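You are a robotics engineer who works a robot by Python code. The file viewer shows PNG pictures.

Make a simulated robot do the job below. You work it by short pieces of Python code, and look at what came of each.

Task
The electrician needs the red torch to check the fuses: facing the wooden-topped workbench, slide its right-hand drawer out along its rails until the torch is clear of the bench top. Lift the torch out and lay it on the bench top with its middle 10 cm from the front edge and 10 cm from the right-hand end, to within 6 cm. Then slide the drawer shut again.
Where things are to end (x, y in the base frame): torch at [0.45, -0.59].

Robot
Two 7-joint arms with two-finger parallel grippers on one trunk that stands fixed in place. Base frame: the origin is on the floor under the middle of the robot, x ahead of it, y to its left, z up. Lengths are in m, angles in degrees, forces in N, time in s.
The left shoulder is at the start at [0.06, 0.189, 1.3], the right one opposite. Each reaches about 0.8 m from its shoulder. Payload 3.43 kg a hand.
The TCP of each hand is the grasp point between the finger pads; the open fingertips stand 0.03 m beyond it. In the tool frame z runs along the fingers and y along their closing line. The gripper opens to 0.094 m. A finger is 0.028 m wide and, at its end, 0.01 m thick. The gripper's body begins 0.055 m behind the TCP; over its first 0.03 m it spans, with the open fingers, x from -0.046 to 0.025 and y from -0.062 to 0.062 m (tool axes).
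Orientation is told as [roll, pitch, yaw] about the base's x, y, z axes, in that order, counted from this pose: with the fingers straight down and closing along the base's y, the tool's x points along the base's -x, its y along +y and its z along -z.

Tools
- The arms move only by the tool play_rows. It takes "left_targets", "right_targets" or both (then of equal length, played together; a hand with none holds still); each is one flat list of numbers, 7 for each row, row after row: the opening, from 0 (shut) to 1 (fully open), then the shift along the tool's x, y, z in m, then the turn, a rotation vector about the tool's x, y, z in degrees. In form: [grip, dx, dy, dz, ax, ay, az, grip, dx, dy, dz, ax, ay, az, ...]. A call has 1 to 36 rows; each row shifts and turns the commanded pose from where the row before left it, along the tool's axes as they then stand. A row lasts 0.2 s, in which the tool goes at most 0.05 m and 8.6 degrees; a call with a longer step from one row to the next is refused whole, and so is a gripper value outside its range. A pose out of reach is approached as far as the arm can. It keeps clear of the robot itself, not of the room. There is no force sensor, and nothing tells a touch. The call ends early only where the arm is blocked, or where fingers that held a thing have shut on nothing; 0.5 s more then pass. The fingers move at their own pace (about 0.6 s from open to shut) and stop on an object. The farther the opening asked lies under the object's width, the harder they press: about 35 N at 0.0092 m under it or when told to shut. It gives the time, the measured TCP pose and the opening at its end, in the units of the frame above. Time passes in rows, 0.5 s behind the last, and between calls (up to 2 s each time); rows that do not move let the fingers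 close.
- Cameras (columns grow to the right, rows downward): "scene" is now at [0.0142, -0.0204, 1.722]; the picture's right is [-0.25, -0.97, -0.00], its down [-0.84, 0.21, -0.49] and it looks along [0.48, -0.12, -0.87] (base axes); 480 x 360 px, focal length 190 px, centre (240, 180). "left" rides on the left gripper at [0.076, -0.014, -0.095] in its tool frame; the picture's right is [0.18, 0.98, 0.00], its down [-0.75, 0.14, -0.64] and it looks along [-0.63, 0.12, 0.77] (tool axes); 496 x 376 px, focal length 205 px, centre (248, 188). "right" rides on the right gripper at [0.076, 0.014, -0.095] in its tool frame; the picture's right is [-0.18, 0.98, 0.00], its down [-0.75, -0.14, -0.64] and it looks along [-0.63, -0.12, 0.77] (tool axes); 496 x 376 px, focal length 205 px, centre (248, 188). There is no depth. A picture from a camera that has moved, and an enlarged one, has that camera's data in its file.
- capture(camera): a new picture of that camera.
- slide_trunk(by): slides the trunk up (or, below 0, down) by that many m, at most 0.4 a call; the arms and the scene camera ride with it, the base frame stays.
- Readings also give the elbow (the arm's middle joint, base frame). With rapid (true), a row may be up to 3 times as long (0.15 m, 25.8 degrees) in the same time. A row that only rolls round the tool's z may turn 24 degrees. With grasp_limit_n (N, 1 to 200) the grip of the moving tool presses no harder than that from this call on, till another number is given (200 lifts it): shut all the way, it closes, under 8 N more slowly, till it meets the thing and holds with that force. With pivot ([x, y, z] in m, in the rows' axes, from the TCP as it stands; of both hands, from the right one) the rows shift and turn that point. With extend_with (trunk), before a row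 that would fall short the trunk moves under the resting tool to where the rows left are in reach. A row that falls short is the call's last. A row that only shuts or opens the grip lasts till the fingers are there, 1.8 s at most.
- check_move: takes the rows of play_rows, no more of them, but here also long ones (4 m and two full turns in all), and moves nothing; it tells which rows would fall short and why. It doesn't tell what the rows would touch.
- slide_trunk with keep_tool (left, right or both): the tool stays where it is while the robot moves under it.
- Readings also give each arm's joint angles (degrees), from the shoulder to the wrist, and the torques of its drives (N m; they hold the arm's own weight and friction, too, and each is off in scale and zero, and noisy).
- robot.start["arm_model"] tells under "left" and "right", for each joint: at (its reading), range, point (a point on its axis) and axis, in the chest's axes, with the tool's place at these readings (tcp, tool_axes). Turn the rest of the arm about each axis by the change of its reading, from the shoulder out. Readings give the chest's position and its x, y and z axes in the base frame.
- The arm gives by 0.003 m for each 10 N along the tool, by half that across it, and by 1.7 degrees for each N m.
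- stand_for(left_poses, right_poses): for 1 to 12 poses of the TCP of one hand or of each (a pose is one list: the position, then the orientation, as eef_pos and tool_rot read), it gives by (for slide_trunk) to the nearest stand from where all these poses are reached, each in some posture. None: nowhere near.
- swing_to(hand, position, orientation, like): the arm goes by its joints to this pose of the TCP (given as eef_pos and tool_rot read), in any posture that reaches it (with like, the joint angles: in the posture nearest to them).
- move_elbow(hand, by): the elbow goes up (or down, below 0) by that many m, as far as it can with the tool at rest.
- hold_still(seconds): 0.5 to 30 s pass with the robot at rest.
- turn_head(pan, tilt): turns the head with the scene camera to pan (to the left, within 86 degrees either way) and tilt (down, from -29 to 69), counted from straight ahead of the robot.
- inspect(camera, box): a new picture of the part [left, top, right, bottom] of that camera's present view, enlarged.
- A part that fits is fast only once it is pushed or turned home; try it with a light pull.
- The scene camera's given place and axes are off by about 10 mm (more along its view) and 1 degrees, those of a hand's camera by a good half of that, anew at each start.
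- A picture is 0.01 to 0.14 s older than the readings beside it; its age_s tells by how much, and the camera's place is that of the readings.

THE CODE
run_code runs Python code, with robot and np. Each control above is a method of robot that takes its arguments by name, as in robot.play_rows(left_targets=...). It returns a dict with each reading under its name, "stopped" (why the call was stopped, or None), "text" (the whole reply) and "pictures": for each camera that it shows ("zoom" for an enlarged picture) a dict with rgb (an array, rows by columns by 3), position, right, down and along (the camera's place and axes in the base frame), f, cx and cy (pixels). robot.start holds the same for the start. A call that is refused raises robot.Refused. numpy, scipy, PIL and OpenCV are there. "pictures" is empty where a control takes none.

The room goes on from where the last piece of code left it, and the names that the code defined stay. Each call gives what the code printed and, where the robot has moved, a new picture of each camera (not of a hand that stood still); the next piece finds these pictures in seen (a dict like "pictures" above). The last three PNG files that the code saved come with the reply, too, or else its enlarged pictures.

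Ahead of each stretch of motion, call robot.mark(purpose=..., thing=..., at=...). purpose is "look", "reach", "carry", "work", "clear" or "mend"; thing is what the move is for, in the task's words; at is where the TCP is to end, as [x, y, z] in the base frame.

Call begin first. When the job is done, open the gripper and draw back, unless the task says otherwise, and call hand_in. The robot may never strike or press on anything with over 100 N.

Request:
begin()

```text
The code runs in /workdir/runs/start0.
time_s: 0.0
left_eef_pos: [0.414, -0.0163, 1.1215]
left_tool_rot: [0.1, 0.2, 0.0]
left_opening: 0.0939
left_joint angles: [-30.1, 29.5, 16.8, 96.9, 0.0, 36.8, 30.1]
left_joint torques: [0.72, -13.74, -9.3, -2.44, 0.17, 0.05, 0.06]
left_elbow: [0.2496, 0.0795, 1.5226]
right_eef_pos: [0.4029, -0.4279, 1.0859]
right_tool_rot: [0.1, 0.1, 0.1]
right_opening: 0.0941
right_joint angles: [35.0, 28.2, 30.5, 85.6, 0.0, 35.6, -35.0]
right_joint torques: [-0.35, -12.07, -10.87, -4.68, -0.05, -0.12, -0.13]
right_elbow: [0.2476, -0.3206, 1.4912]
trunk travel left (down, up): [-0.872, 0.118]
chest position: [0.0021, -0.0014, 1.2992]
chest axes: [[1.0, 0.0, -0.0016], [0.0, 1.0, 0.0013], [0.0016, -0.0013, 1.0]]
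head pan, tilt: [-14.2, 60.4]
at 0 s; pictures: scene, right, left
```

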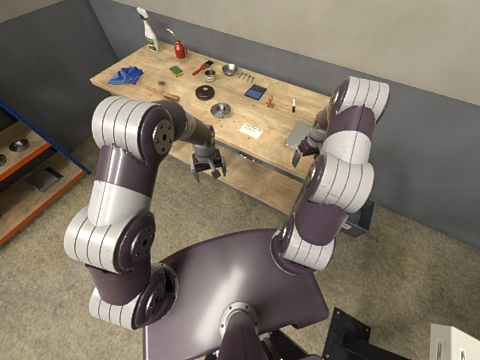

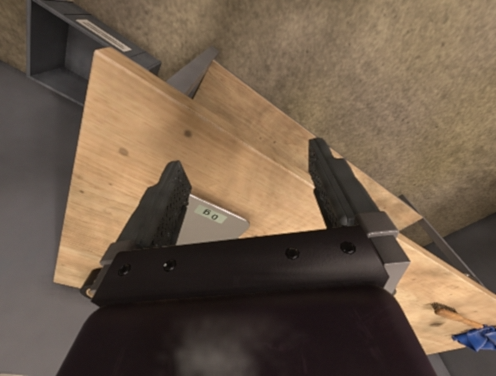

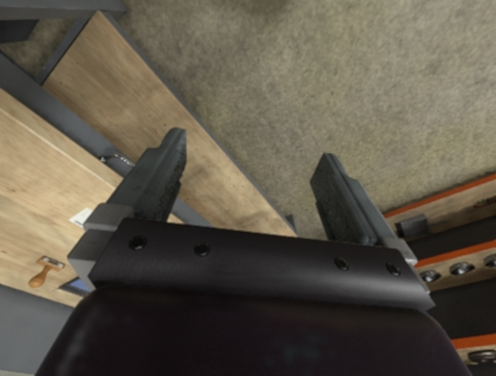

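```python
from PIL import Image
import json
print(robot.start.keys())
print(robot.start['arm_model'])
for k,p in robot.start['pictures'].items():
    print(k,{a:b for a,b in p.items() if a!='rgb'})
r=robot.inspect(camera='scene',box=[180,70,380,220]); Image.fromarray(r['pictures']['zoom']['rgb']).save('a.png'); print(r['text'])
Z1=r['pictures']['zoom']
r=robot.inspect(camera='scene',box=[70,0,270,150]); Image.fromarray(r['pictures']['zoom']['rgb']).save('b.png')
Z2=r['pictures']['zoom']
print({a:b for a,b in Z1.items() if a!='rgb'},Z1['rgb'].shape)
```

```text
dict_keys(['stopped', 'text', 'time_s', 'left_eef_pos', 'left_tool_rot', 'left_opening', 'left_joint angles', 'left_joint torques', 'left_elbow', 'right_eef_pos', 'right_tool_rot', 'right_opening', 'right_joint angles', 'right_joint torques', 'right_elbow', 'trunk travel left (down, up)', 'chest position', 'chest axes', 'head pan, tilt', 'pictures', 'arm_model'])
{'left': {'at': [-30.08, 29.46, 16.78, 96.95, 0.0, 36.78, 30.07], 'range': [[-129.0, 129.0], [-18.0, 155.0], [-26.0, 95.0], [2.0, 147.0], [-164.0, 164.0], [-115.0, 55.0], [-172.0, 172.0]], 'point': [[0.0581, 0.1904, -0.0998], [0.0579, 0.1906, 0.0002], [0.1252, 0.1516, 0.1386], [0.2451, 0.0822, 0.2237], [0.3141, 0.0423, 0.1753], [0.4097, -0.0132, 0.0283], [0.4098, -0.0133, -0.0417]], 'axis': [[-0.0016, 0.0013, 1.0], [0.5012, 0.8654, -0.0003], [0.5012, 0.8654, -0.0003], [0.5012, 0.8654, -0.0003], [-0.5198, 0.3013, 0.7994], [0.5012, 0.8653, -0.0003], [-0.0022, 0.0016, 1.0]], 'slides': [False, False, False, False, False, False, False], 'tcp': [0.4101, -0.0135, -0.1767], 'tool_axes': [[-1.0, 0.0001, -0.0022], [0.0001, 1.0, -0.0016], [0.0022, -0.0016, -1.0]]}, 'right': {'at': [35.02, 28.21, 30.51, 85.61, 0.0, 35.63, -35.03], 'range': [[-129.0, 129.0], [-18.0, 155.0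], [-26.0, 95.0], [2.0, 147.0], [-164.0, 164.0], [-115.0, 55.0], [-172.0, 172.0]], 'point': [[0.0581, -0.1872, -0.0993], [0.0579, -0.1871, 0.0007], [0.1191, -0.23, 0.1408], [0.2449, -0.3181, 0.1939], [0.3094, -0.3633, 0.144], [0.3975, -0.4251, -0.0052], [0.3976, -0.4252, -0.0752]], 'axis': [[0.0016, -0.0013, -1.0], [0.5739, 0.819, -0.0002], [0.5739, 0.819, -0.0002], [0.5739, 0.819, -0.0002], [0.4789, -0.3357, -0.8111], [0.5739, 0.8189, -0.0001], [0.0022, -0.0017, -1.0]], 'slides': [False, False, False, False, False, False, False], 'tcp': [0.3979, -0.4254, -0.2102], 'tool_axes': [[-1.0, -0.0002, -0.0022], [-0.0002, 1.0, -0.0017], [0.0022, -0.0017, -1.0]]}}
scene {'position': array([ 0.0142, -0.0204,  1.722 ]), 'right': array([-2.454e-01, -9.694e-01, -9.000e-04]), 'down': array([-0.8437,  0.2141, -0.4923]), 'along': array([ 0.4774, -0.1201, -0.8704]), 'f': 190.2, 'cx': 240.0, 'cy': 180.0, 'age_s': 0.042}
right {'position': array([ 0.3256, -0.4151,  1.1804]), 'right': array([1.843e-01, 9.829e-01, 1.000e-04]), 'down': array([ 0.7552, -0.1416,  0.64  ]), 'along': array([ 0.6291, -0.1178, -0.7683]), 'f': 205.4, 'cx': 248.0, 'cy': 188.0, 'age_s': 0.045}
left {'position': array([ 0.337 , -0.0285,  1.2151]), 'right': array([-0.1839,  0.9829,  0.0017]), 'down': array([0.754 , 0.14  , 0.6417]), 'along': array([ 0.6306,  0.1193, -0.767 ]), 'f': 205.4, 'cx': 248.0, 'cy': 188.0, 'age_s': 0.047}
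2.40 times; it has an f, cx and cy of its own
{'position': array([ 0.0142, -0.0204,  1.722 ]), 'right': array([-2.454e-01, -9.694e-01, -9.000e-04]), 'down': array([-0.8437,  0.2141, -0.4923]), 'along': array([ 0.4774, -0.1201, -0.8704]), 'f': 456.5, 'cx': 144.0, 'cy': 264.0, 'age_s': 0.042} (360, 480, 3)
at 0 s; pictures: a.png, b.png
```

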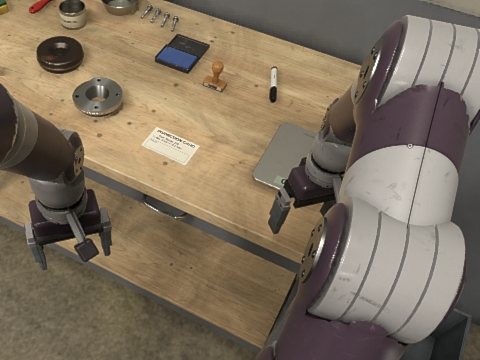

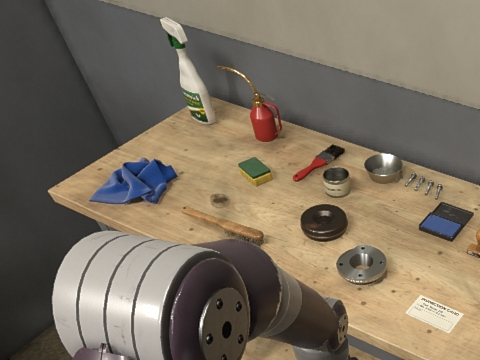

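```python
def zoom(cam,box,name=None,scale=2):
    r=robot.inspect(camera=cam,box=box); p=r['pictures']['zoom']
    if name:
        im=Image.fromarray(p['rgb']); im=im.resize((im.width*scale,im.height*scale),Image.LANCZOS); im.save(name)
    print(cam,box,p['rgb'].shape,p['f'],p['cx'],p['cy'])
    return p
Z3=zoom('scene',[220,130,300,190],'a.png')
Z4=zoom('left',[40,100,200,220],'b.png')
Z5=zoom('right',[0,0,496,376],'c.png')
```

```text
scene [220, 130, 300, 190] (360, 480, 3) 1141.3 120.0 300.0
left [40, 100, 200, 220] (376, 496, 3) 636.9 644.8 274.8
right [0, 0, 496, 376] (376, 496, 3) 205.4 248.0 188.0
at 0 s; pictures: a.png, b.png, c.png
```

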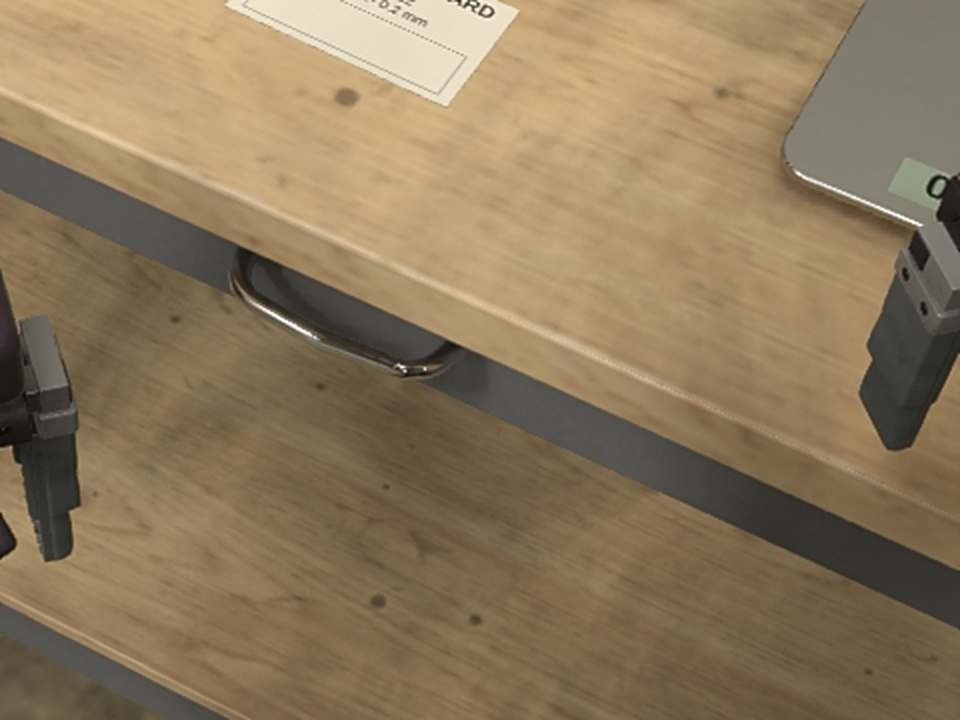

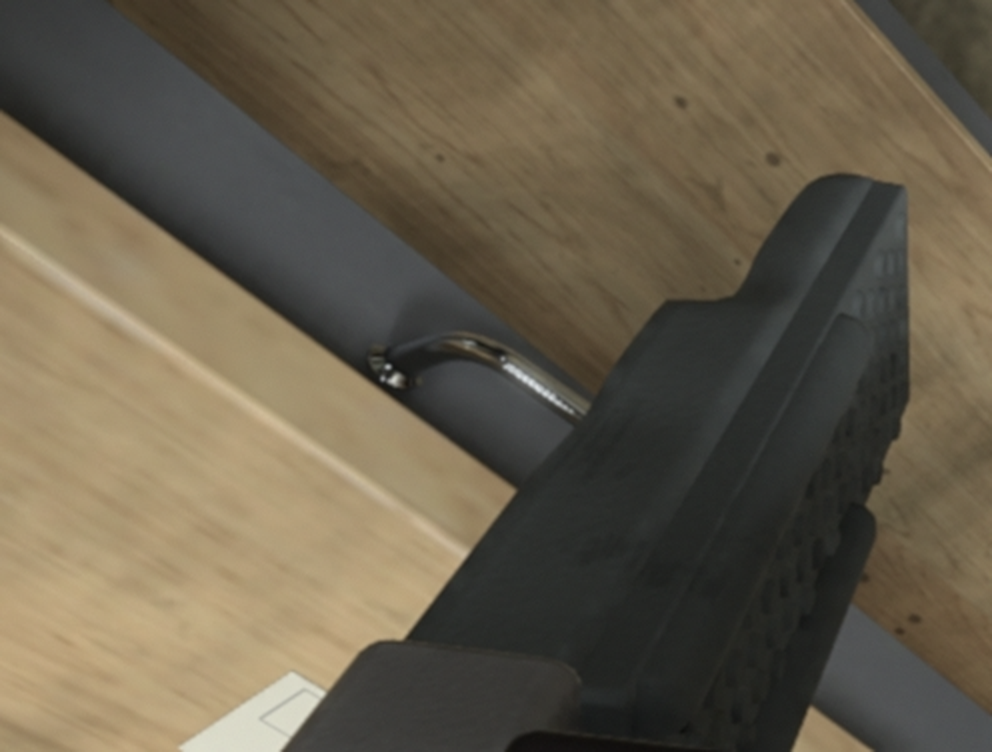

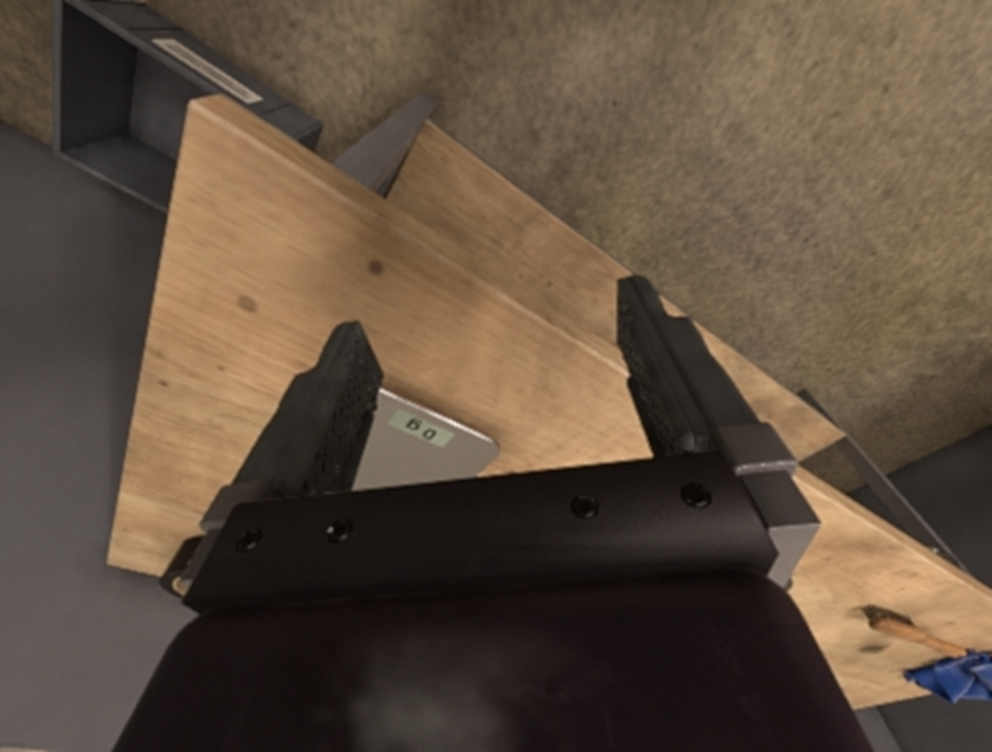

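```python
np.set_printoptions(precision=4,suppress=True)
def ray(p,u,v,s=1):
    u=u/s;v=v/s
    d=np.array(p['along'])+np.array(p['right'])*(u-p['cx'])/p['f']+np.array(p['down'])*(v-p['cy'])/p['f']
    return np.array(p['position']),d/np.linalg.norm(d)
def tri(*rs):
    A=np.zeros((3,3));b=np.zeros(3)
    for o,d in rs:
        M=np.eye(3)-np.outer(d,d);A+=M;b+=M@o
    x=np.linalg.solve(A,b)
    return x,[float(np.linalg.norm(np.cross(x-o,d))) for o,d in rs]
def onz(r,z):
    o,d=r;return o+d*(z-o[2])/d[2]
def proj(p,x,s=1):
    v=np.array(x)-p['position'];z=v@p['along']
    return np.array([p['cx']+p['f']*(v@p['right'])/z,p['cy']+p['f']*(v@p['down'])/z])*s
print('card',tri(ray(Z3,447,105,2),ray(Z4,293,672,2)))
print('knot1',tri(ray(Z3,378,602,2),ray(Z4,772,159,2)))
print('knot2',tri(ray(Z3,476,619,2),ray(Z4,681,102,2)))
print('foot',tri(ray(Z3,458,350,2),ray(Z4,385,368,2)))
print('bend',tri(ray(Z3,410,371,2),ray(Z4,480,347,2)))
print('scale',tri(ray(Z3,785,160,2),ray(Z5,499,447,2)))
S=robot.start['pictures']
for z in (0.85,0.88,0.9,0.92):
    print(z,'scene edge',onz(ray(Z3,0,92,2),z),onz(ray(Z3,960,518,2),z),onz(ray(Z2,48,190),z))
    print('  left edge',onz(ray(Z4,0,232,2),z),onz(ray(Z4,465,555,2),z))
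    print('  right',onz(ray(Z5,190,101,2),z),onz(ray(Z5,620,370,2),z),onz(ray(Z5,108,563,2),z))
```

```text
card (array([ 0.675 , -0.2833,  0.9322]), [0.0008049909382988412, 0.0008049909382988776])
knot1 (array([ 0.7187, -0.2919,  0.4155]), [0.010612957757162094, 0.010612957757161737])
knot2 (array([ 0.7084, -0.3601,  0.3787]), [0.00998412927633783, 0.009984129276338105])
foot (array([ 0.5895, -0.2656,  0.8731]), [0.006168208884496483, 0.006168208884496704])
bend (array([ 0.5921, -0.246 ,  0.8555]), [0.003452860175274125, 0.003452860175274266])
scale (array([ 0.6696, -0.4679,  0.867 ]), [0.015480739664899691, 0.015480739664899774])
0.85 scene edge [ 0.8062 -0.0958  0.85  ] [ 0.4541 -0.4636  0.85  ] [1.616  0.7401 0.85  ]
  left edge [ 0.5842 -0.3865  0.85  ] [ 0.6961 -0.2748  0.85  ]
  right [ 0.3218 -0.6236  0.85  ] [ 0.6118 -0.3382  0.85  ] [ 0.8788 -1.1843  0.85  ]
0.88 scene edge [ 0.779  -0.0933  0.88  ] [ 0.439  -0.4484  0.88  ] [1.5609 0.7139 0.88  ]
  left edge [ 0.5639 -0.3571  0.88  ] [ 0.6666 -0.2546  0.88  ]
  right [ 0.3222 -0.6046  0.88  ] [ 0.5859 -0.3452  0.88  ] [ 0.8286 -1.1144  0.88  ]
0.9 scene edge [ 0.7608 -0.0915  0.9   ] [ 0.4289 -0.4382  0.9   ] [1.5242 0.6965 0.9   ]
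  left edge [ 0.5503 -0.3375  0.9   ] [ 0.6469 -0.2411  0.9   ]
  right [ 0.3224 -0.592   0.9   ] [ 0.5685 -0.3498  0.9   ] [ 0.7951 -1.0679  0.9   ]
0.92 scene edge [ 0.7426 -0.0898  0.92  ] [ 0.4188 -0.428   0.92  ] [1.4875 0.6791 0.92  ]
  left edge [ 0.5368 -0.3179  0.92  ] [ 0.6273 -0.2276  0.92  ]
  right [ 0.3226 -0.5794  0.92  ] [ 0.5512 -0.3545  0.92  ] [ 0.7616 -1.0213  0.92  ]
at 0 s; pictures: none, as the robot has not moved
```

```python
from scipy.spatial.transform import Rotation as Rot, Slerp
R0=np.diag([-1.,1,-1])
def rpy2R(a): return Rot.from_euler('xyz',a,degrees=True).as_matrix()@R0
def R2rpy(R): return Rot.from_matrix(R@R0.T).as_euler('xyz',degrees=True)
def setdir(a):
    global T,N
    a=np.radians(a);T=np.array([np.cos(a),np.sin(a),0]);N=np.array([np.sin(a),-np.cos(a),0])
setdir(45);UP=np.array([0,0,1.])
def B(t,n,z): return T*t+N*n+UP*z
def tb(p): return np.array([p@T,p@N,p[2]])
def Rhandle(tilt,side=-1):
    a=np.radians(tilt);z=N*np.cos(a)-UP*np.sin(a);x=side*T;y=np.cross(z,x);return np.column_stack([x,y,z])
def pose(p,R): return [float(v) for v in list(p)+list(R2rpy(R))]
for z in (0.78,0.8,0.82,0.84):
    print(z,tb(onz(ray(Z3,320,338,2),z)),tb(onz(ray(Z3,410,371,2),z)),tb(onz(ray(Z3,240,290,2),z)),'| left',tb(onz(ray(Z4,490,352,2),z)),tb(onz(ray(Z4,385,368,2),z)))
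for tilt in (0,15,25):
  for side in (-1,1):
    R=Rhandle(tilt,side)
    r=robot.stand_for(left_poses=[pose(B(.31,.65,.81),R),pose(B(.31,.5,.81),R),pose(B(.31,.33,.81),R)],right_poses=[[.45,-.59,.92,0,0,0],[.45,-.59,1.02,0,0,0],list(B(.3,.52,.78))+[0,0,0],list(B(.3,.52,1.0))+[0,0,0]])
    print(tilt,side,R2rpy(R),r['text'])
```

```text
0.78 [0.3123 0.6336 0.78  ] [0.2633 0.639  0.78  ] [0.3627 0.6388 0.78  ] | left [0.257  0.6657 0.78  ] [0.2378 0.7066 0.78  ]
0.8 [0.3056 0.6206 0.8   ] [0.2576 0.626  0.8   ] [0.3549 0.6258 0.8   ] | left [0.2552 0.647  0.8   ] [0.2369 0.686  0.8   ]
0.82 [0.2989 0.6077 0.82  ] [0.252  0.6129 0.82  ] [0.3471 0.6128 0.82  ] | left [0.2535 0.6283 0.82  ] [0.236  0.6654 0.82  ]
0.84 [0.2921 0.5948 0.84  ] [0.2463 0.5999 0.84  ] [0.3393 0.5997 0.84  ] | left [0.2517 0.6095 0.84  ] [0.2351 0.6448 0.84  ]
0 -1 [-90.   0.  45.] by: None
0 1 [  90.    0. -135.] by: None
15 -1 [-75.   0.  45.] by: None
15 1 [  75.    0. -135.] by: None
25 -1 [-65.   0.  45.] by: None
25 1 [  65.    0. -135.] by: None
at 0 s; pictures: scene
```

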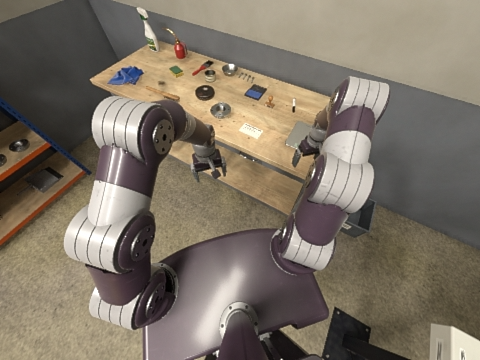

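```python
for tilt in (0,15,25):
  for side in (-1,):
    R=Rhandle(tilt,side)
    for n in (.66,.63,.5,.33):
        print(tilt,side,n,robot.stand_for(left_poses=[pose(B(.31,n,.81),R)])['text'])
for p in [[.45,-.59,.92,0,0,0],[.45,-.59,1.02,0,0,0],list(B(.3,.52,.78))+[0,0,0],list(B(.3,.52,1.0))+[0,0,0]]:
    print(p,robot.stand_for(right_poses=[[float(v) for v in p]])['text'])
AM=robot.start['arm_model']
for h in AM:
    P=np.array(AM[h]['point']);print(np.linalg.norm(np.diff(P,axis=0),axis=1),np.linalg.norm(P[5]-P[3]))
```

```text
0 -1 0.66 by: -0.5
0 -1 0.63 by: -0.5
0 -1 0.5 by: -0.3
0 -1 0.33 by: -0.1
15 -1 0.66 by: None
15 -1 0.63 by: -0.4
15 -1 0.5 by: -0.2
15 -1 0.33 by: -0.1
25 -1 0.66 by: None
25 -1 0.63 by: -0.4
25 -1 0.5 by: -0.2
25 -1 0.33 by: -0.1
[0.45, -0.59, 0.92, 0, 0, 0] by: None
[0.45, -0.59, 1.02, 0, 0, 0] by: None
[np.float64(0.5798275605729689), np.float64(-0.15556349186104051), np.float64(0.78), 0, 0, 0] by: -0.3
[np.float64(0.5798275605729689), np.float64(-0.15556349186104051), np.float64(1.0), 0, 0, 0] by: -0.1
[0.1    0.1588 0.1626 0.0933 0.1839 0.07  ] 0.27271868289503015
[0.1    0.1588 0.1625 0.0932 0.184  0.07  ] 0.2727206812839833
at 0 s; pictures: scene
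```

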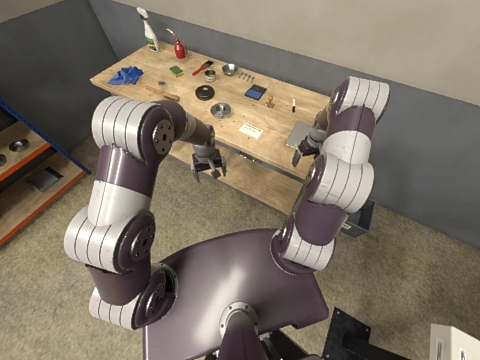

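```python
st=robot.start
def tips(r,h):
    R=rpy2R(r[h+'_tool_rot']);p=np.array(r[h+'_eef_pos']);o=r[h+'_opening']/2
    return [p+R@np.array([0,s*(o+0.005),0.03]) for s in (1,-1)]
for h in ('left','right'):
    for q in tips(st,h): print(h,q,proj(Z3,q,2),proj(Z1,q),proj(Z4,q,2) if h=='left' else proj(Z5,q,2))
Z6=zoom('scene',[170,135,250,195],'a.png')
Z7=zoom('left',[0,0,248,188],'b.png')
Z8=zoom('left',[0,170,180,306],'c.png')
for q in tips(st,'left'): print(proj(Z6,q,2))
```

```text
left [0.4139 0.0357 1.0916] [-233.1742  553.7076] [ 49.3693 254.7419] [1701.1956  445.8581]
left [ 0.4139 -0.0682  1.0914] [ 83.2704 486.6497] [112.6554 241.3309] [799.1915 301.9513]
right [ 0.4028 -0.3758  1.056 ] [945.7105 385.1541] [285.1359 221.0327] [651.6041 296.7275]
right [ 0.4029 -0.4799  1.0558] [1215.323   326.3201] [339.056  209.2664] [362.3673 343.1464]
scene [170, 135, 250, 195] (360, 480, 3) 1141.3 420.0 270.0
left [0, 0, 248, 188] (376, 496, 3) 410.9 496.0 376.0
left [0, 170, 180, 306] (376, 496, 3) 566.1 683.4 50.2
[366.8258 493.7076]
[683.2704 426.6497]
at 0 s; pictures: a.png, b.png, c.png
```

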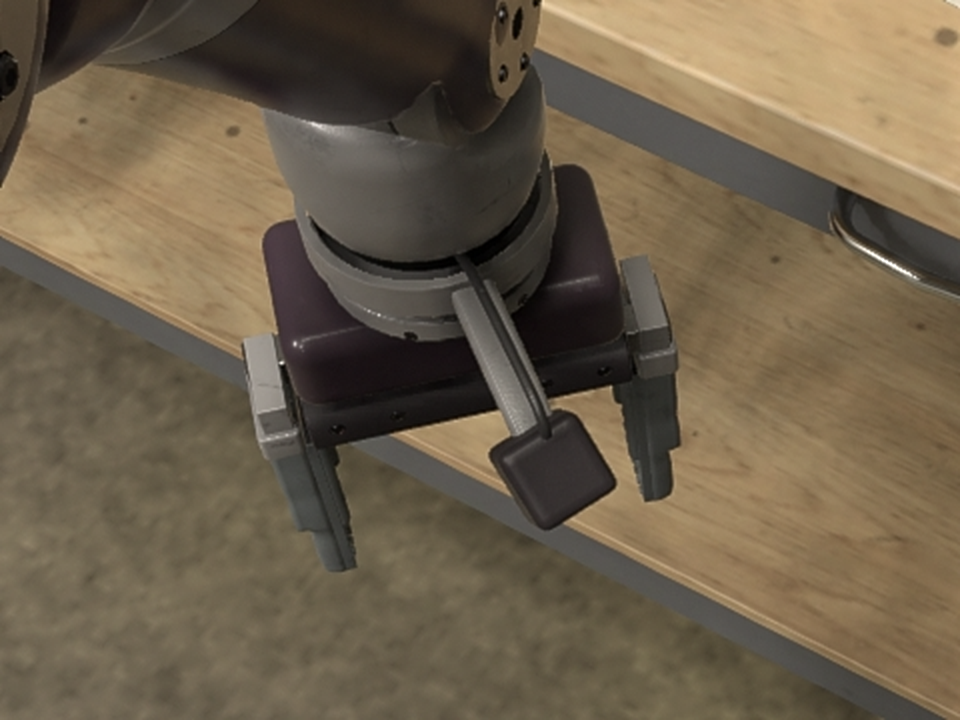

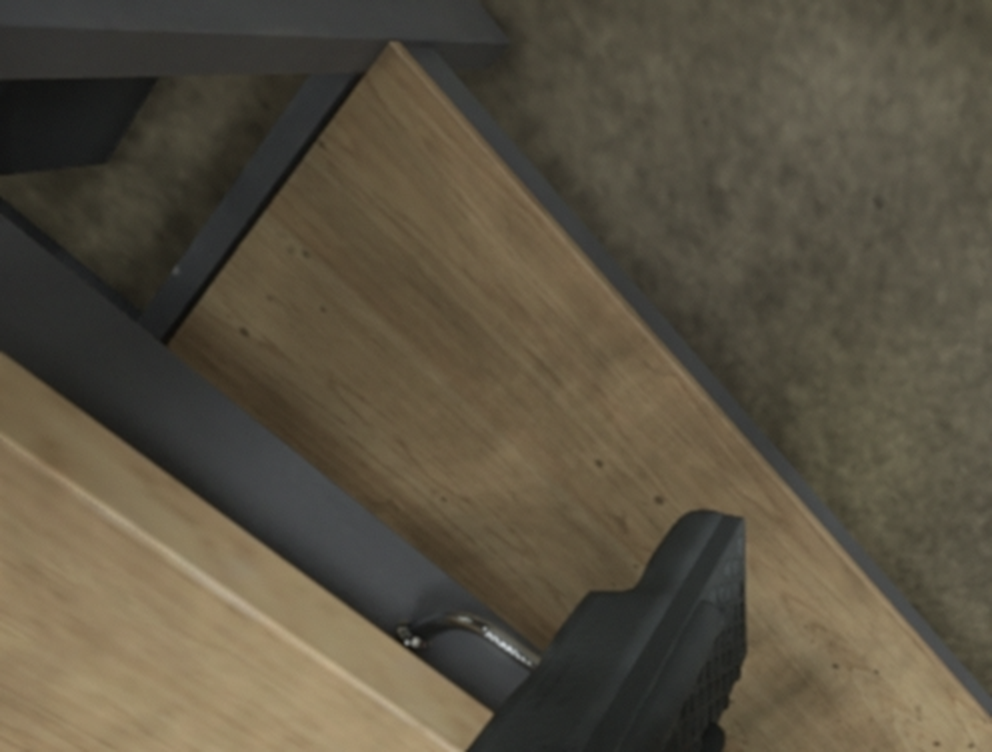

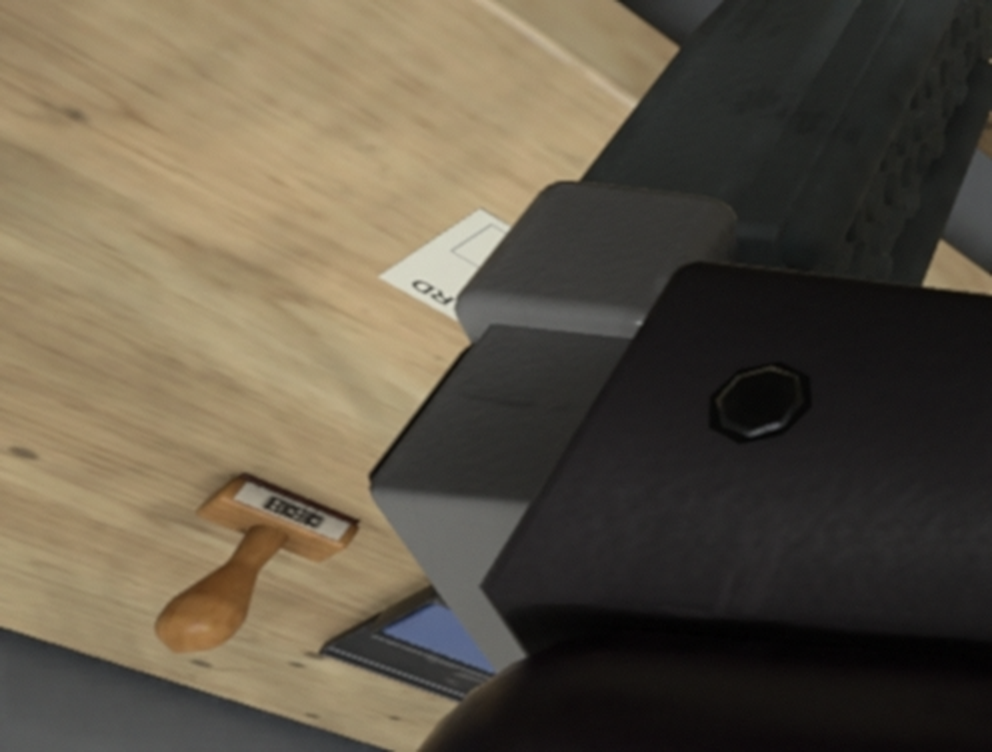

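```python
from scipy.optimize import least_squares
CAM={'scene':np.zeros(6),'left':np.zeros(6),'right':np.zeros(6)}
def corr(p,cam,e=None):
    e=CAM[cam] if e is None else e
    M=np.column_stack([p['right'],p['down'],p['along']]);M2=M@Rot.from_rotvec(e[3:]).as_matrix()
    return dict(position=np.array(p['position'])+M@e[:3],right=M2[:,0],down=M2[:,1],along=M2[:,2],f=p['f'],cx=p['cx'],cy=p['cy'])
PAR=dict(ang=45.,zt=.9,ne=.636,te=-.2,hn=.64,hz=.81,tipx=.01)
PTS={};OBS=[]
def ob(name,cam,p,u,v,s=2,sig=0.6):  # sig in original pixels
    OBS.append((name,cam,{k:p[k] for k in p if k!='rgb'},u/s,v/s,sig/200.))
def tipf(r,h,s):
    R=rpy2R(r[h+'_tool_rot']);p=np.array(r[h+'_eef_pos']);o=r[h+'_opening']/2
    return lambda P:p+R@np.array([P['tipx'],s*(o+0.005),0.03])
def solve(verbose=True):
    pk=list(PAR);qk=list(PTS);ck=list(CAM)
    x0=np.concatenate([[PAR[k] for k in pk]]+[PTS[k] for k in qk]+[CAM[k] for k in ck])
    def un(x):
        P=dict(zip(pk,x));i=len(pk);Q={k:x[i+3*j:i+3*j+3] for j,k in enumerate(qk)};i+=3*len(qk)
        return P,Q,{k:x[i+6*j:i+6*j+6] for j,k in enumerate(ck)}
    def res(x,show=False):
        P,Q,C=un(x);a=np.radians(P['ang']);t=np.array([np.cos(a),np.sin(a),0]);n=np.array([np.sin(a),-np.cos(a),0]);out=[]
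        L={'#edge':(n*P['ne']+UP*P['zt'],t),'#end':(t*P['te']+UP*P['zt'],n),'#bar':(n*P['hn']+UP*P['hz'],t)}
        for name,cam,p,u,v,sg in OBS:
            c=corr(p,cam,C[cam]);o,d=ray(c,u,v)
            if isinstance(name,str) and name[0]=='#':
                q,w=L[name];m=np.cross(q-o,w);r=np.array([d@m/np.linalg.norm(m)/sg])
            else:
                q=Q[name] if isinstance(name,str) else name(P);w=(q-o)/np.linalg.norm(q-o);r=(w-d)/sg
            if show and np.linalg.norm(r)>1.5: print('  res',name if isinstance(name,str) else 'tip',cam,np.linalg.norm(r).round(1))
            out+=list(r)
        for k in Q:
            if k.startswith('top'): out.append((Q[k][2]-P['zt'])/.001)
        for k in C:
            f=1 if k=='scene' else .6
            out+=list(C[k][:3]/(np.array([.007,.007,.012])*f))+list(C[k][3:]/np.radians(.7*f))
        g=t*(P['te']+.1)+n*(P['ne']+.1);out+=[(g[0]-.45)/.004,(g[1]+.59)/.004,(P['tipx']-.01)/.003]
        return np.array(out)
    s=least_squares(res,x0,x_scale='jac');P,Q,C=un(s.x);PAR.update(P);PTS.update(Q);CAM.update(C);setdir(PAR['ang'])
    sd=np.sqrt(np.diag(np.linalg.pinv(s.jac.T@s.jac)))
    if verbose:
        res(s.x,True);print({k:(round(float(P[k]),4),round(float(sd[i]),4)) for i,k in enumerate(pk)})
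        for k in Q: print(k,tb(Q[k]))
        for k in C: print(k,C[k][:3],np.degrees(C[k][3:]))
ob(tipf(st,'left',1),'scene',Z6,343,571);ob(tipf(st,'left',-1),'scene',Z6,657,500);ob(tipf(st,'right',1),'scene',Z3,897,448)
ob(tipf(st,'left',-1),'left',Z4,862,176,sig=2);ob(tipf(st,'left',1),'left',S['left'],330,153,1,sig=2)
ob(tipf(st,'right',-1),'right',Z5,346,322,sig=2);ob(tipf(st,'right',1),'right',Z5,632,277,sig=2)
def pt(name,*views):
    PTS[name]=tri(*[ray(corr(v[1],v[0]),v[2],v[3],v[4] if len(v)>4 else 2) for v in views])[0]
    for v in views: ob(name,*v)
pt('topcard',('scene',Z3,447,105),('left',Z4,293,672))
pt('topcard2',('scene',Z3,520,11),('left',Z8,379,277))
pt('k1',('scene',Z3,378,602),('left',Z4,772,159))
pt('k2',('scene',Z3,476,619),('left',Z4,681,102))
pt('k3',('scene',Z3,175,319),('left',Z4,915,619))
pt('stamp',('scene',Z1,218,67,1),('left',Z8,196,620))
pt('bend',('scene',Z3,410,371,2,1.),('left',Z4,480,347,2,1.))
pt('scale',('scene',Z3,785,160,2,1.),('right',Z5,497,445,2,1.5))
pt('topknot',('scene',Z2,219,200,1),('right',Z5,873,649))
for a in [('scene',Z3,0,92),('scene',Z3,960,518),('scene',Z2,48,190,1),('left',Z4,0,232),('left',Z4,465,555),('left',Z7,0,436),('right',Z5,190,101),('right',Z5,620,370)]: ob('#edge',*a)
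for a in [('right',Z5,190,101),('right',Z5,108,563)]: ob('#end',*a)
for a in [('scene',Z3,320,338),('left',Z4,575,408)]: ob('#bar',*a)
solve()
```

```text
res topcard scene 2.6
  res topcard2 scene 2.4
  res k3 scene 10.2
  res k3 left 5.5
  res stamp scene 1.9
  res #edge left 1.8
{'ang': (44.6436, 0.317), 'zt': (0.8994, 0.0042), 'ne': (0.6417, 0.0027), 'te': (-0.19, 0.0047), 'hn': (0.6515, 0.0175), 'hz': (0.7999, 0.0204), 'tipx': (0.0122, 0.0021)}
topcard [0.2837 0.7381 0.8995]
topcard2 [0.2819 0.8134 0.8996]
k1 [0.2803 0.6703 0.5293]
k2 [0.2311 0.7128 0.4876]
k3 [0.4709 0.6948 0.7064]
stamp [0.3487 1.0359 0.9608]
bend [0.244  0.6203 0.8421]
scale [0.1362 0.7953 0.8942]
topknot [1.1753 0.881  0.8992]
scene [ 0.0202  0.0034 -0.0261] [ 1.2418 -0.5526  1.1291]
left [-0.0039  0.0046  0.0017] [ 1.1029 -1.0197 -0.6776]
right [ 0.0033 -0.0025 -0.0114] [-0.2394  0.3047  0.1236]
at 0 s; pictures: none, as the robot has not moved
```

```python
def drop(n):
    global OBS
    OBS[:]=[o for o in OBS if not(isinstance(o[0],str) and o[0]==n)];PTS.pop(n,None)
drop('k3');solve()
def fk(h,q,chest):
    m=AM[h];R=np.eye(3);t=np.zeros(3);pts=[]
    for i in range(7):
        a=np.array(m['axis'][i]);p=np.array(m['point'][i]);pts.append(R@p+t+chest)
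        Ri=Rot.from_rotvec(a/np.linalg.norm(a)*np.radians(q[i]-m['at'][i])).as_matrix()
        t=R@(p-Ri@p)+t;R=R@Ri
    return R@np.array(m['tcp'])+t+chest,R@np.array(m['tool_axes']).T,np.array(pts)
def ik(h,p,R,chest,q0):
    lo,hi=np.array(AM[h]['range']).T;q0=np.clip(q0,lo+.1,hi-.1)
    def f(q):
        a,b,_=fk(h,q,chest);return np.concatenate([(a-p)*1000,Rot.from_matrix(b@R.T).as_rotvec()*200,(q-q0)*.002])
    s=least_squares(f,q0,bounds=(lo,hi));return s.x,np.linalg.norm(s.fun[:6])
ch=np.array(st['chest position'])
for dz in (-.3,-.35,-.4,-.45):
  for tilt in (0,10,20):
    q=np.array([-35,40,20,60,0,-30,90.]);o=[]
    for n in (.655,.55,.35):
        q,e=ik('left',B(.31,n,.80),Rhandle(tilt),ch+UP*dz,q);o.append((q.round(0),round(e,1)))
    print(dz,tilt,*o)
```

```text
{'ang': (44.9807, 0.3182), 'zt': (0.8956, 0.0042), 'ne': (0.6425, 0.0027), 'te': (-0.1963, 0.0047), 'hn': (0.6572, 0.0183), 'hz': (0.7935, 0.0213), 'tipx': (0.013, 0.002)}
topcard [0.2823 0.7433 0.8956]
topcard2 [0.2796 0.8188 0.8956]
k1 [0.3173 0.8143 0.2788]
k2 [0.2499 0.844  0.2658]
stamp [0.3429 1.0382 0.9592]
bend [0.2481 0.6541 0.8034]
scale [0.124  0.7861 0.9019]
topknot [1.1296 0.8723 0.8955]
scene [ 0.0017 -0.0016 -0.0158] [0.8265 0.8675 0.6903]
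left [-0.0057  0.0021 -0.0016] [ 0.0047 -0.1753  0.0113]
right [ 0.0035 -0.0024 -0.0098] [ 0.1241  0.2173 -0.1746]
-0.3 0 (array([-31., 103.,  -6.,  24., -26., -34., 112.]), np.float64(0.0)) (array([-28.,  69.,  18.,  67., -19., -66.,  98.]), np.float64(0.0)) (array([-15.,  50.,  39., 101., -30., -98.,  85.]), np.float64(0.0))
-0.3 10 (array([-31.,  91.,   0.,  32., -31., -27., 116.]), np.float64(0.0)) (array([-28.,  62.,  22.,  69., -21., -53., 100.]), np.float64(0.0)) (array([-16.,  40.,  42., 103., -29., -85.,  87.]), np.float64(0.0))
-0.3 20 (array([-31.,  90.,  -5.,  36., -51., -16., 135.]), np.float64(0.0)) (array([-28.,  60.,  16.,  73., -24., -41., 103.]), np.float64(0.0)) (array([-17.,  37.,  35., 110., -28., -72.,  89.]), np.float64(0.0))
-0.35 0 (array([-31.,  85.,   6.,  34., -23., -37., 109.]), np.float64(0.0)) (array([-28.,  57.,  26.,  68., -19., -62.,  99.]), np.float64(0.0)) (array([-15.,  34.,  46., 102., -30., -93.,  88.]), np.float64(0.0))
-0.35 10 (array([-31.,  79.,   5.,  39., -31., -27., 116.]), np.float64(0.0)) (array([-28.,  53.,  24.,  72., -22., -50., 101.]), np.float64(0.0)) (array([-16.,  29.,  42., 108., -29., -80.,  90.]), np.float64(0.0))
-0.35 20 (array([-31.,  80.,  -3.,  43., -53., -16., 137.]), np.float64(0.0)) (array([-28.,  52.,  16.,  77., -26., -37., 105.]), np.float64(0.0)) (array([-17.,  28.,  33., 115., -29., -66.,  92.]), np.float64(0.0))
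-0.4 0 (array([-31.,  75.,  10.,  40., -24., -37., 109.]), np.float64(0.0)) (array([-28.,  49.,  28.,  71., -20., -59., 101.]), np.float64(0.0)) (array([-15.,  24.,  46., 108., -30., -88.,  91.]), np.float64(0.0))
-0.4 10 (array([-31.,  72.,   6.,  44., -33., -25., 118.]), np.float64(0.0)) (array([-28.,  46.,  23.,  76., -23., -46., 103.]), np.float64(0.0)) (array([-16.,  20.,  40., 114., -30., -74.,  93.]), np.float64(0.0))
-0.4 20 (array([-31.,  74.,  -4.,  48., -62., -15., 146.]), np.float64(0.0)) (array([-28.,  46.,  15.,  80., -29., -33., 109.]), np.float64(0.0)) (array([-17.,  19.,  30., 120., -31., -60.,  96.]), np.float64(0.0))
-0.45 0 (array([-31.,  67.,  11.,  44., -25., -34., 111.]), np.float64(0.0)) (array([-28.,  42.,  27.,  75., -21., -55., 102.]), np.float64(0.0)) (array([-15.,  14.,  43., 113., -30., -81.,  95.]), np.float64(0.0))
-0.45 10 (array([-31.,  66.,   5.,  48., -38., -23., 123.]), np.float64(0.0)) (array([-28.,  40.,  20.,  79., -25., -42., 106.]), np.float64(0.0)) (array([-16.,  12.,  35., 119., -31., -67.,  98.]), np.float64(0.0))
-0.45 20 (array([-31.,  70.,  -7.,  49., -80., -13., 165.]), np.float64(0.0)) (array([-28.,  39.,  17.,  78., -35., -28., 116.]), np.float64(0.0)) (array([-17.,   8.,  31., 119., -35., -51., 103.]), np.float64(0.0))
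at 0 s; pictures: none, as the robot has not moved
```

```python
last=st
def cur(h,r=None):
    r=r or last;return np.array(r[h+'_eef_pos']),rpy2R(r[h+'_tool_rot'])
def torows(p0,R0_,seq):
    out=[];p,R=p0,R0_
    for q,Q,g in seq:
        out.append([g,*(R.T@(q-p)),*Rot.from_matrix(R.T@Q).as_rotvec(degrees=True)]);p,R=q,Q
    a=np.array(out);print('rows',len(a),'max step',np.linalg.norm(a[:,1:4],axis=1).max().round(4),np.linalg.norm(a[:,4:],axis=1).max().round(2))
    return [float(v) for v in a.ravel()]
def ease(s): s=np.clip(s,0,1);return s*s*(3-2*s)
def show(r):
    global last
    last=r;print(r['stopped']);print(r['text'])
DZ=-.33
qL0=np.array(st['left_joint angles']);qL1,e=ik('left',B(.305,.53,.797-DZ),Rhandle(0),ch,np.array([-28,55,22,72,-19,-64,98.]));print(qL1,e)
n=18;seqL=[];pL,RL=cur('left')
for i in range(1,n+1):
    s=ease(i/n);q=qL0+(qL1-qL0)*s;q[4]=qL1[4]*ease((s-.55)/.45);p,R,_=fk('left',q,ch);R=Rot.from_matrix(R).as_matrix()
    seqL.append((p,R,1-.5*s))
print([tb(x[0]).round(3) for x in seqL[::3]])
def Rlean(az,tilt,yaw):
    a=np.radians(az);ax=np.array([np.sin(a),-np.cos(a),0]);return Rot.from_rotvec(ax*np.radians(tilt)).as_matrix()@rpy2R([0,0,yaw])
def line(p0,Ra,p1,Rb,n,g0,g1=None):
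    g1=g0 if g1 is None else g1
    sl=Slerp([0,1],Rot.from_matrix([Ra,Rb]));return [(p0+(p1-p0)*ease(i/n),sl(ease(i/n)).as_matrix(),g0+(g1-g0)*ease(i/n)) for i in range(1,n+1)]
pR,RR=cur('right');pR1=B(.04,.57,1.04);az=np.degrees(np.arctan2(pR1[1]+.189,pR1[0]-.06));RR1=Rlean(az,35,0);print(pR1,az,RR1[:,2])
seqR=line(pR,RR,pR1,RR1,n,1.)
q=np.array(st['right_joint angles'])
for d in (0,-.1,-.2,-.33,-.37):
    q,e=ik('right',pR1,RR1,ch+UP*d,q);print(d,q.round(0),round(e,1))
rl=torows(pL,RL,seqL);rr=torows(pR,RR,seqR)
print(robot.check_move(left_targets=rl,right_targets=rr)['text'])
```

```text
[-27.8137  59.2372  25.1608  72.5887 -18.6115 -67.9476  97.1759] 9.193636670561694e-06
[array([0.282, 0.305, 1.121]), array([0.296, 0.35 , 1.103]), array([0.32 , 0.422, 1.088]), array([0.344, 0.486, 1.091]), array([0.329, 0.524, 1.109]), array([0.307, 0.531, 1.123])]
[ 0.4312 -0.3749  1.04  ] -26.603023345882146 [ 0.5129 -0.2569 -0.8192]
0 [ 27.  19.  53.  97.  -0. -24. -26.] 0.0
-0.1 [ 27.   3.  45. 106.  -0. -10. -26.] 0.0
-0.2 [ 27.  -7.  35. 108.   1.   8. -27.] 0.0
-0.33 [ 27. -12.  23. 100.   0.  34. -27.] 0.0
-0.37 [ 27. -11.  19.  95.   0.  41. -27.] 0.0
rows 18 max step 0.0265 9.46
rows 18 max step 0.0063 2.92
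every row is in reach
at 0 s; pictures: scene
```

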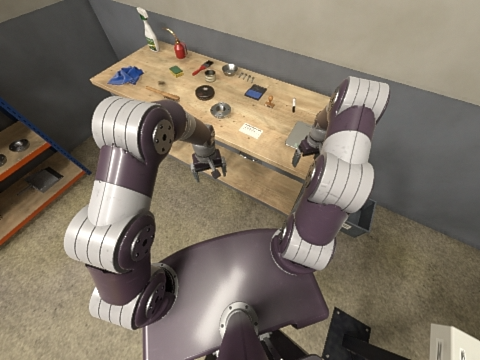

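```python
n=21;seqL=[]
for i in range(1,n+1):
    s=ease(i/n);q=qL0+(qL1-qL0)*s;q[4]=qL1[4]*ease((s-.55)/.45);p,R,_=fk('left',q,ch);R=Rot.from_matrix(R).as_matrix()
    seqL.append((p,R,1-.5*s))
pR1=B(.03,.60,1.04);az=np.degrees(np.arctan2(pR1[1]+.189,pR1[0]-.06));RR1=Rlean(az,35,0)
seqR=line(pR,RR,pR1,RR1,n,1.)
rl=torows(pL,RL,seqL);rr=torows(pR,RR,seqR)
robot.mark(purpose='reach',thing='right-hand drawer',at=[float(v) for v in B(.305,.53,.797)])
r=robot.play_rows(left_targets=rl,right_targets=rr);show(r);P1=r['pictures'];r1=r
print(P1.keys())
if not r['stopped']:
    L1=robot.capture(camera='left')['pictures']['left']
    r=robot.slide_trunk(by=DZ,keep_tool='right');show(r);r2=r
    print(tb(cur('left')[0]),tb(cur('right')[0]))
```

```text
rows 21 max step 0.0227 8.13
rows 21 max step 0.0048 2.51
None
time_s: 5.3
left_eef_pos: [0.5886, -0.1578, 1.1274]
left_tool_rot: [-89.9, 0.0, 44.8]
left_opening: 0.0481
left_joint angles: [-27.8, 57.6, 28.0, 71.7, -18.8, -68.4, 97.1]
left_joint torques: [0.27, -17.88, -10.49, -2.6, 0.31, -1.14, 0.1]
left_elbow: [0.3217, 0.0501, 1.3666]
right_eef_pos: [0.4425, -0.4015, 1.0426]
right_tool_rot: [-18.7, -30.0, 5.0]
right_opening: 0.0941
right_joint angles: [29.2, -3.7, 94.9, 57.3, -1.4, -3.5, -27.8]
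right_joint torques: [-0.23, -8.36, -11.64, -4.99, -0.14, -0.79, -0.1]
right_elbow: [0.1907, -0.2597, 1.4245]
left joints allow a turn about the tool's z of: [270.0, -70.0]
right joints allow a turn about the tool's z of: [220.0, -160.0]
trunk travel left (down, up): [-0.872, 0.118]
chest position: [0.0014, -0.0013, 1.3016]
chest axes: [[1.0, 0.0, -0.0016], [0.0, 1.0, 0.0012], [0.0016, -0.0012, 1.0]]
head pan, tilt: [-14.2, 60.4]
dict_keys([])
None
time_s: 7.7
left_eef_pos: [0.5896, -0.1572, 1.1032]
left_tool_rot: [-89.9, 0.0, 44.8]
left_opening: 0.0481
left_joint angles: [-27.7, 58.9, 29.8, 68.7, -18.9, -68.4, 97.1]
left_joint torques: [0.78, -17.96, -10.37, -2.59, 0.29, -1.12, 0.09]
left_elbow: [0.3228, 0.0506, 1.3417]
right_eef_pos: [0.4426, -0.4022, 1.0423]
right_tool_rot: [-18.7, -30.0, 5.0]
right_opening: 0.0941
right_joint angles: [29.1, -6.7, 94.1, 59.5, -2.3, -1.9, -26.9]
right_joint torques: [-0.26, -8.39, -11.74, -5.21, -0.04, -0.85, -0.12]
right_elbow: [0.1824, -0.2596, 1.4174]
right hand out of reach, approached as far as the arm can: row 1
trunk travel left (down, up): [-0.862, 0.128]
chest position: [0.0021, -0.0024, 1.2896]
chest axes: [[1.0, 0.0, -0.0017], [0.0, 1.0, 0.0012], [0.0017, -0.0012, 1.0]]
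head pan, tilt: [-14.2, 60.4]
[0.3059 0.528  1.1032] [0.0288 0.5974 1.0423]
at 8 s; pictures: scene, right, left
```

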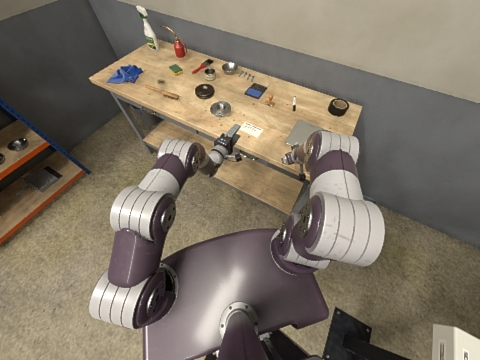

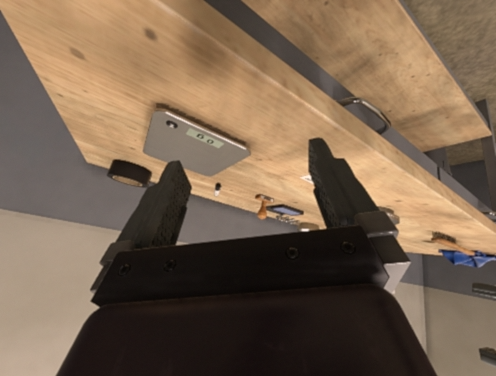

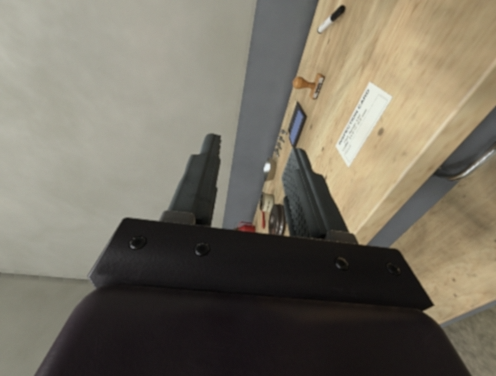

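```python
pR,RR=cur('right')
rr=torows(pR,RR,[(pR+UP*.02*i,RR,1.) for i in range(1,17)])
print(robot.check_move(right_targets=rr)['text'])
A1=zoom('right',[320,75,420,151],'a.png')
A2=zoom('left',[396,120,496,196],'b.png')
A3=zoom('scene',[220,110,380,230],'c.png')
```

```text
rows 16 max step 0.02 0.0
every row is in reach
right [320, 75, 420, 151] (376, 496, 3) 1016.4 -355.6 559.1
left [396, 120, 496, 196] (376, 496, 3) 1016.4 -730.9 336.4
scene [220, 110, 380, 230] (360, 480, 3) 570.6 60.0 210.0
at 8 s; pictures: scene, a.png, b.png, c.png
```

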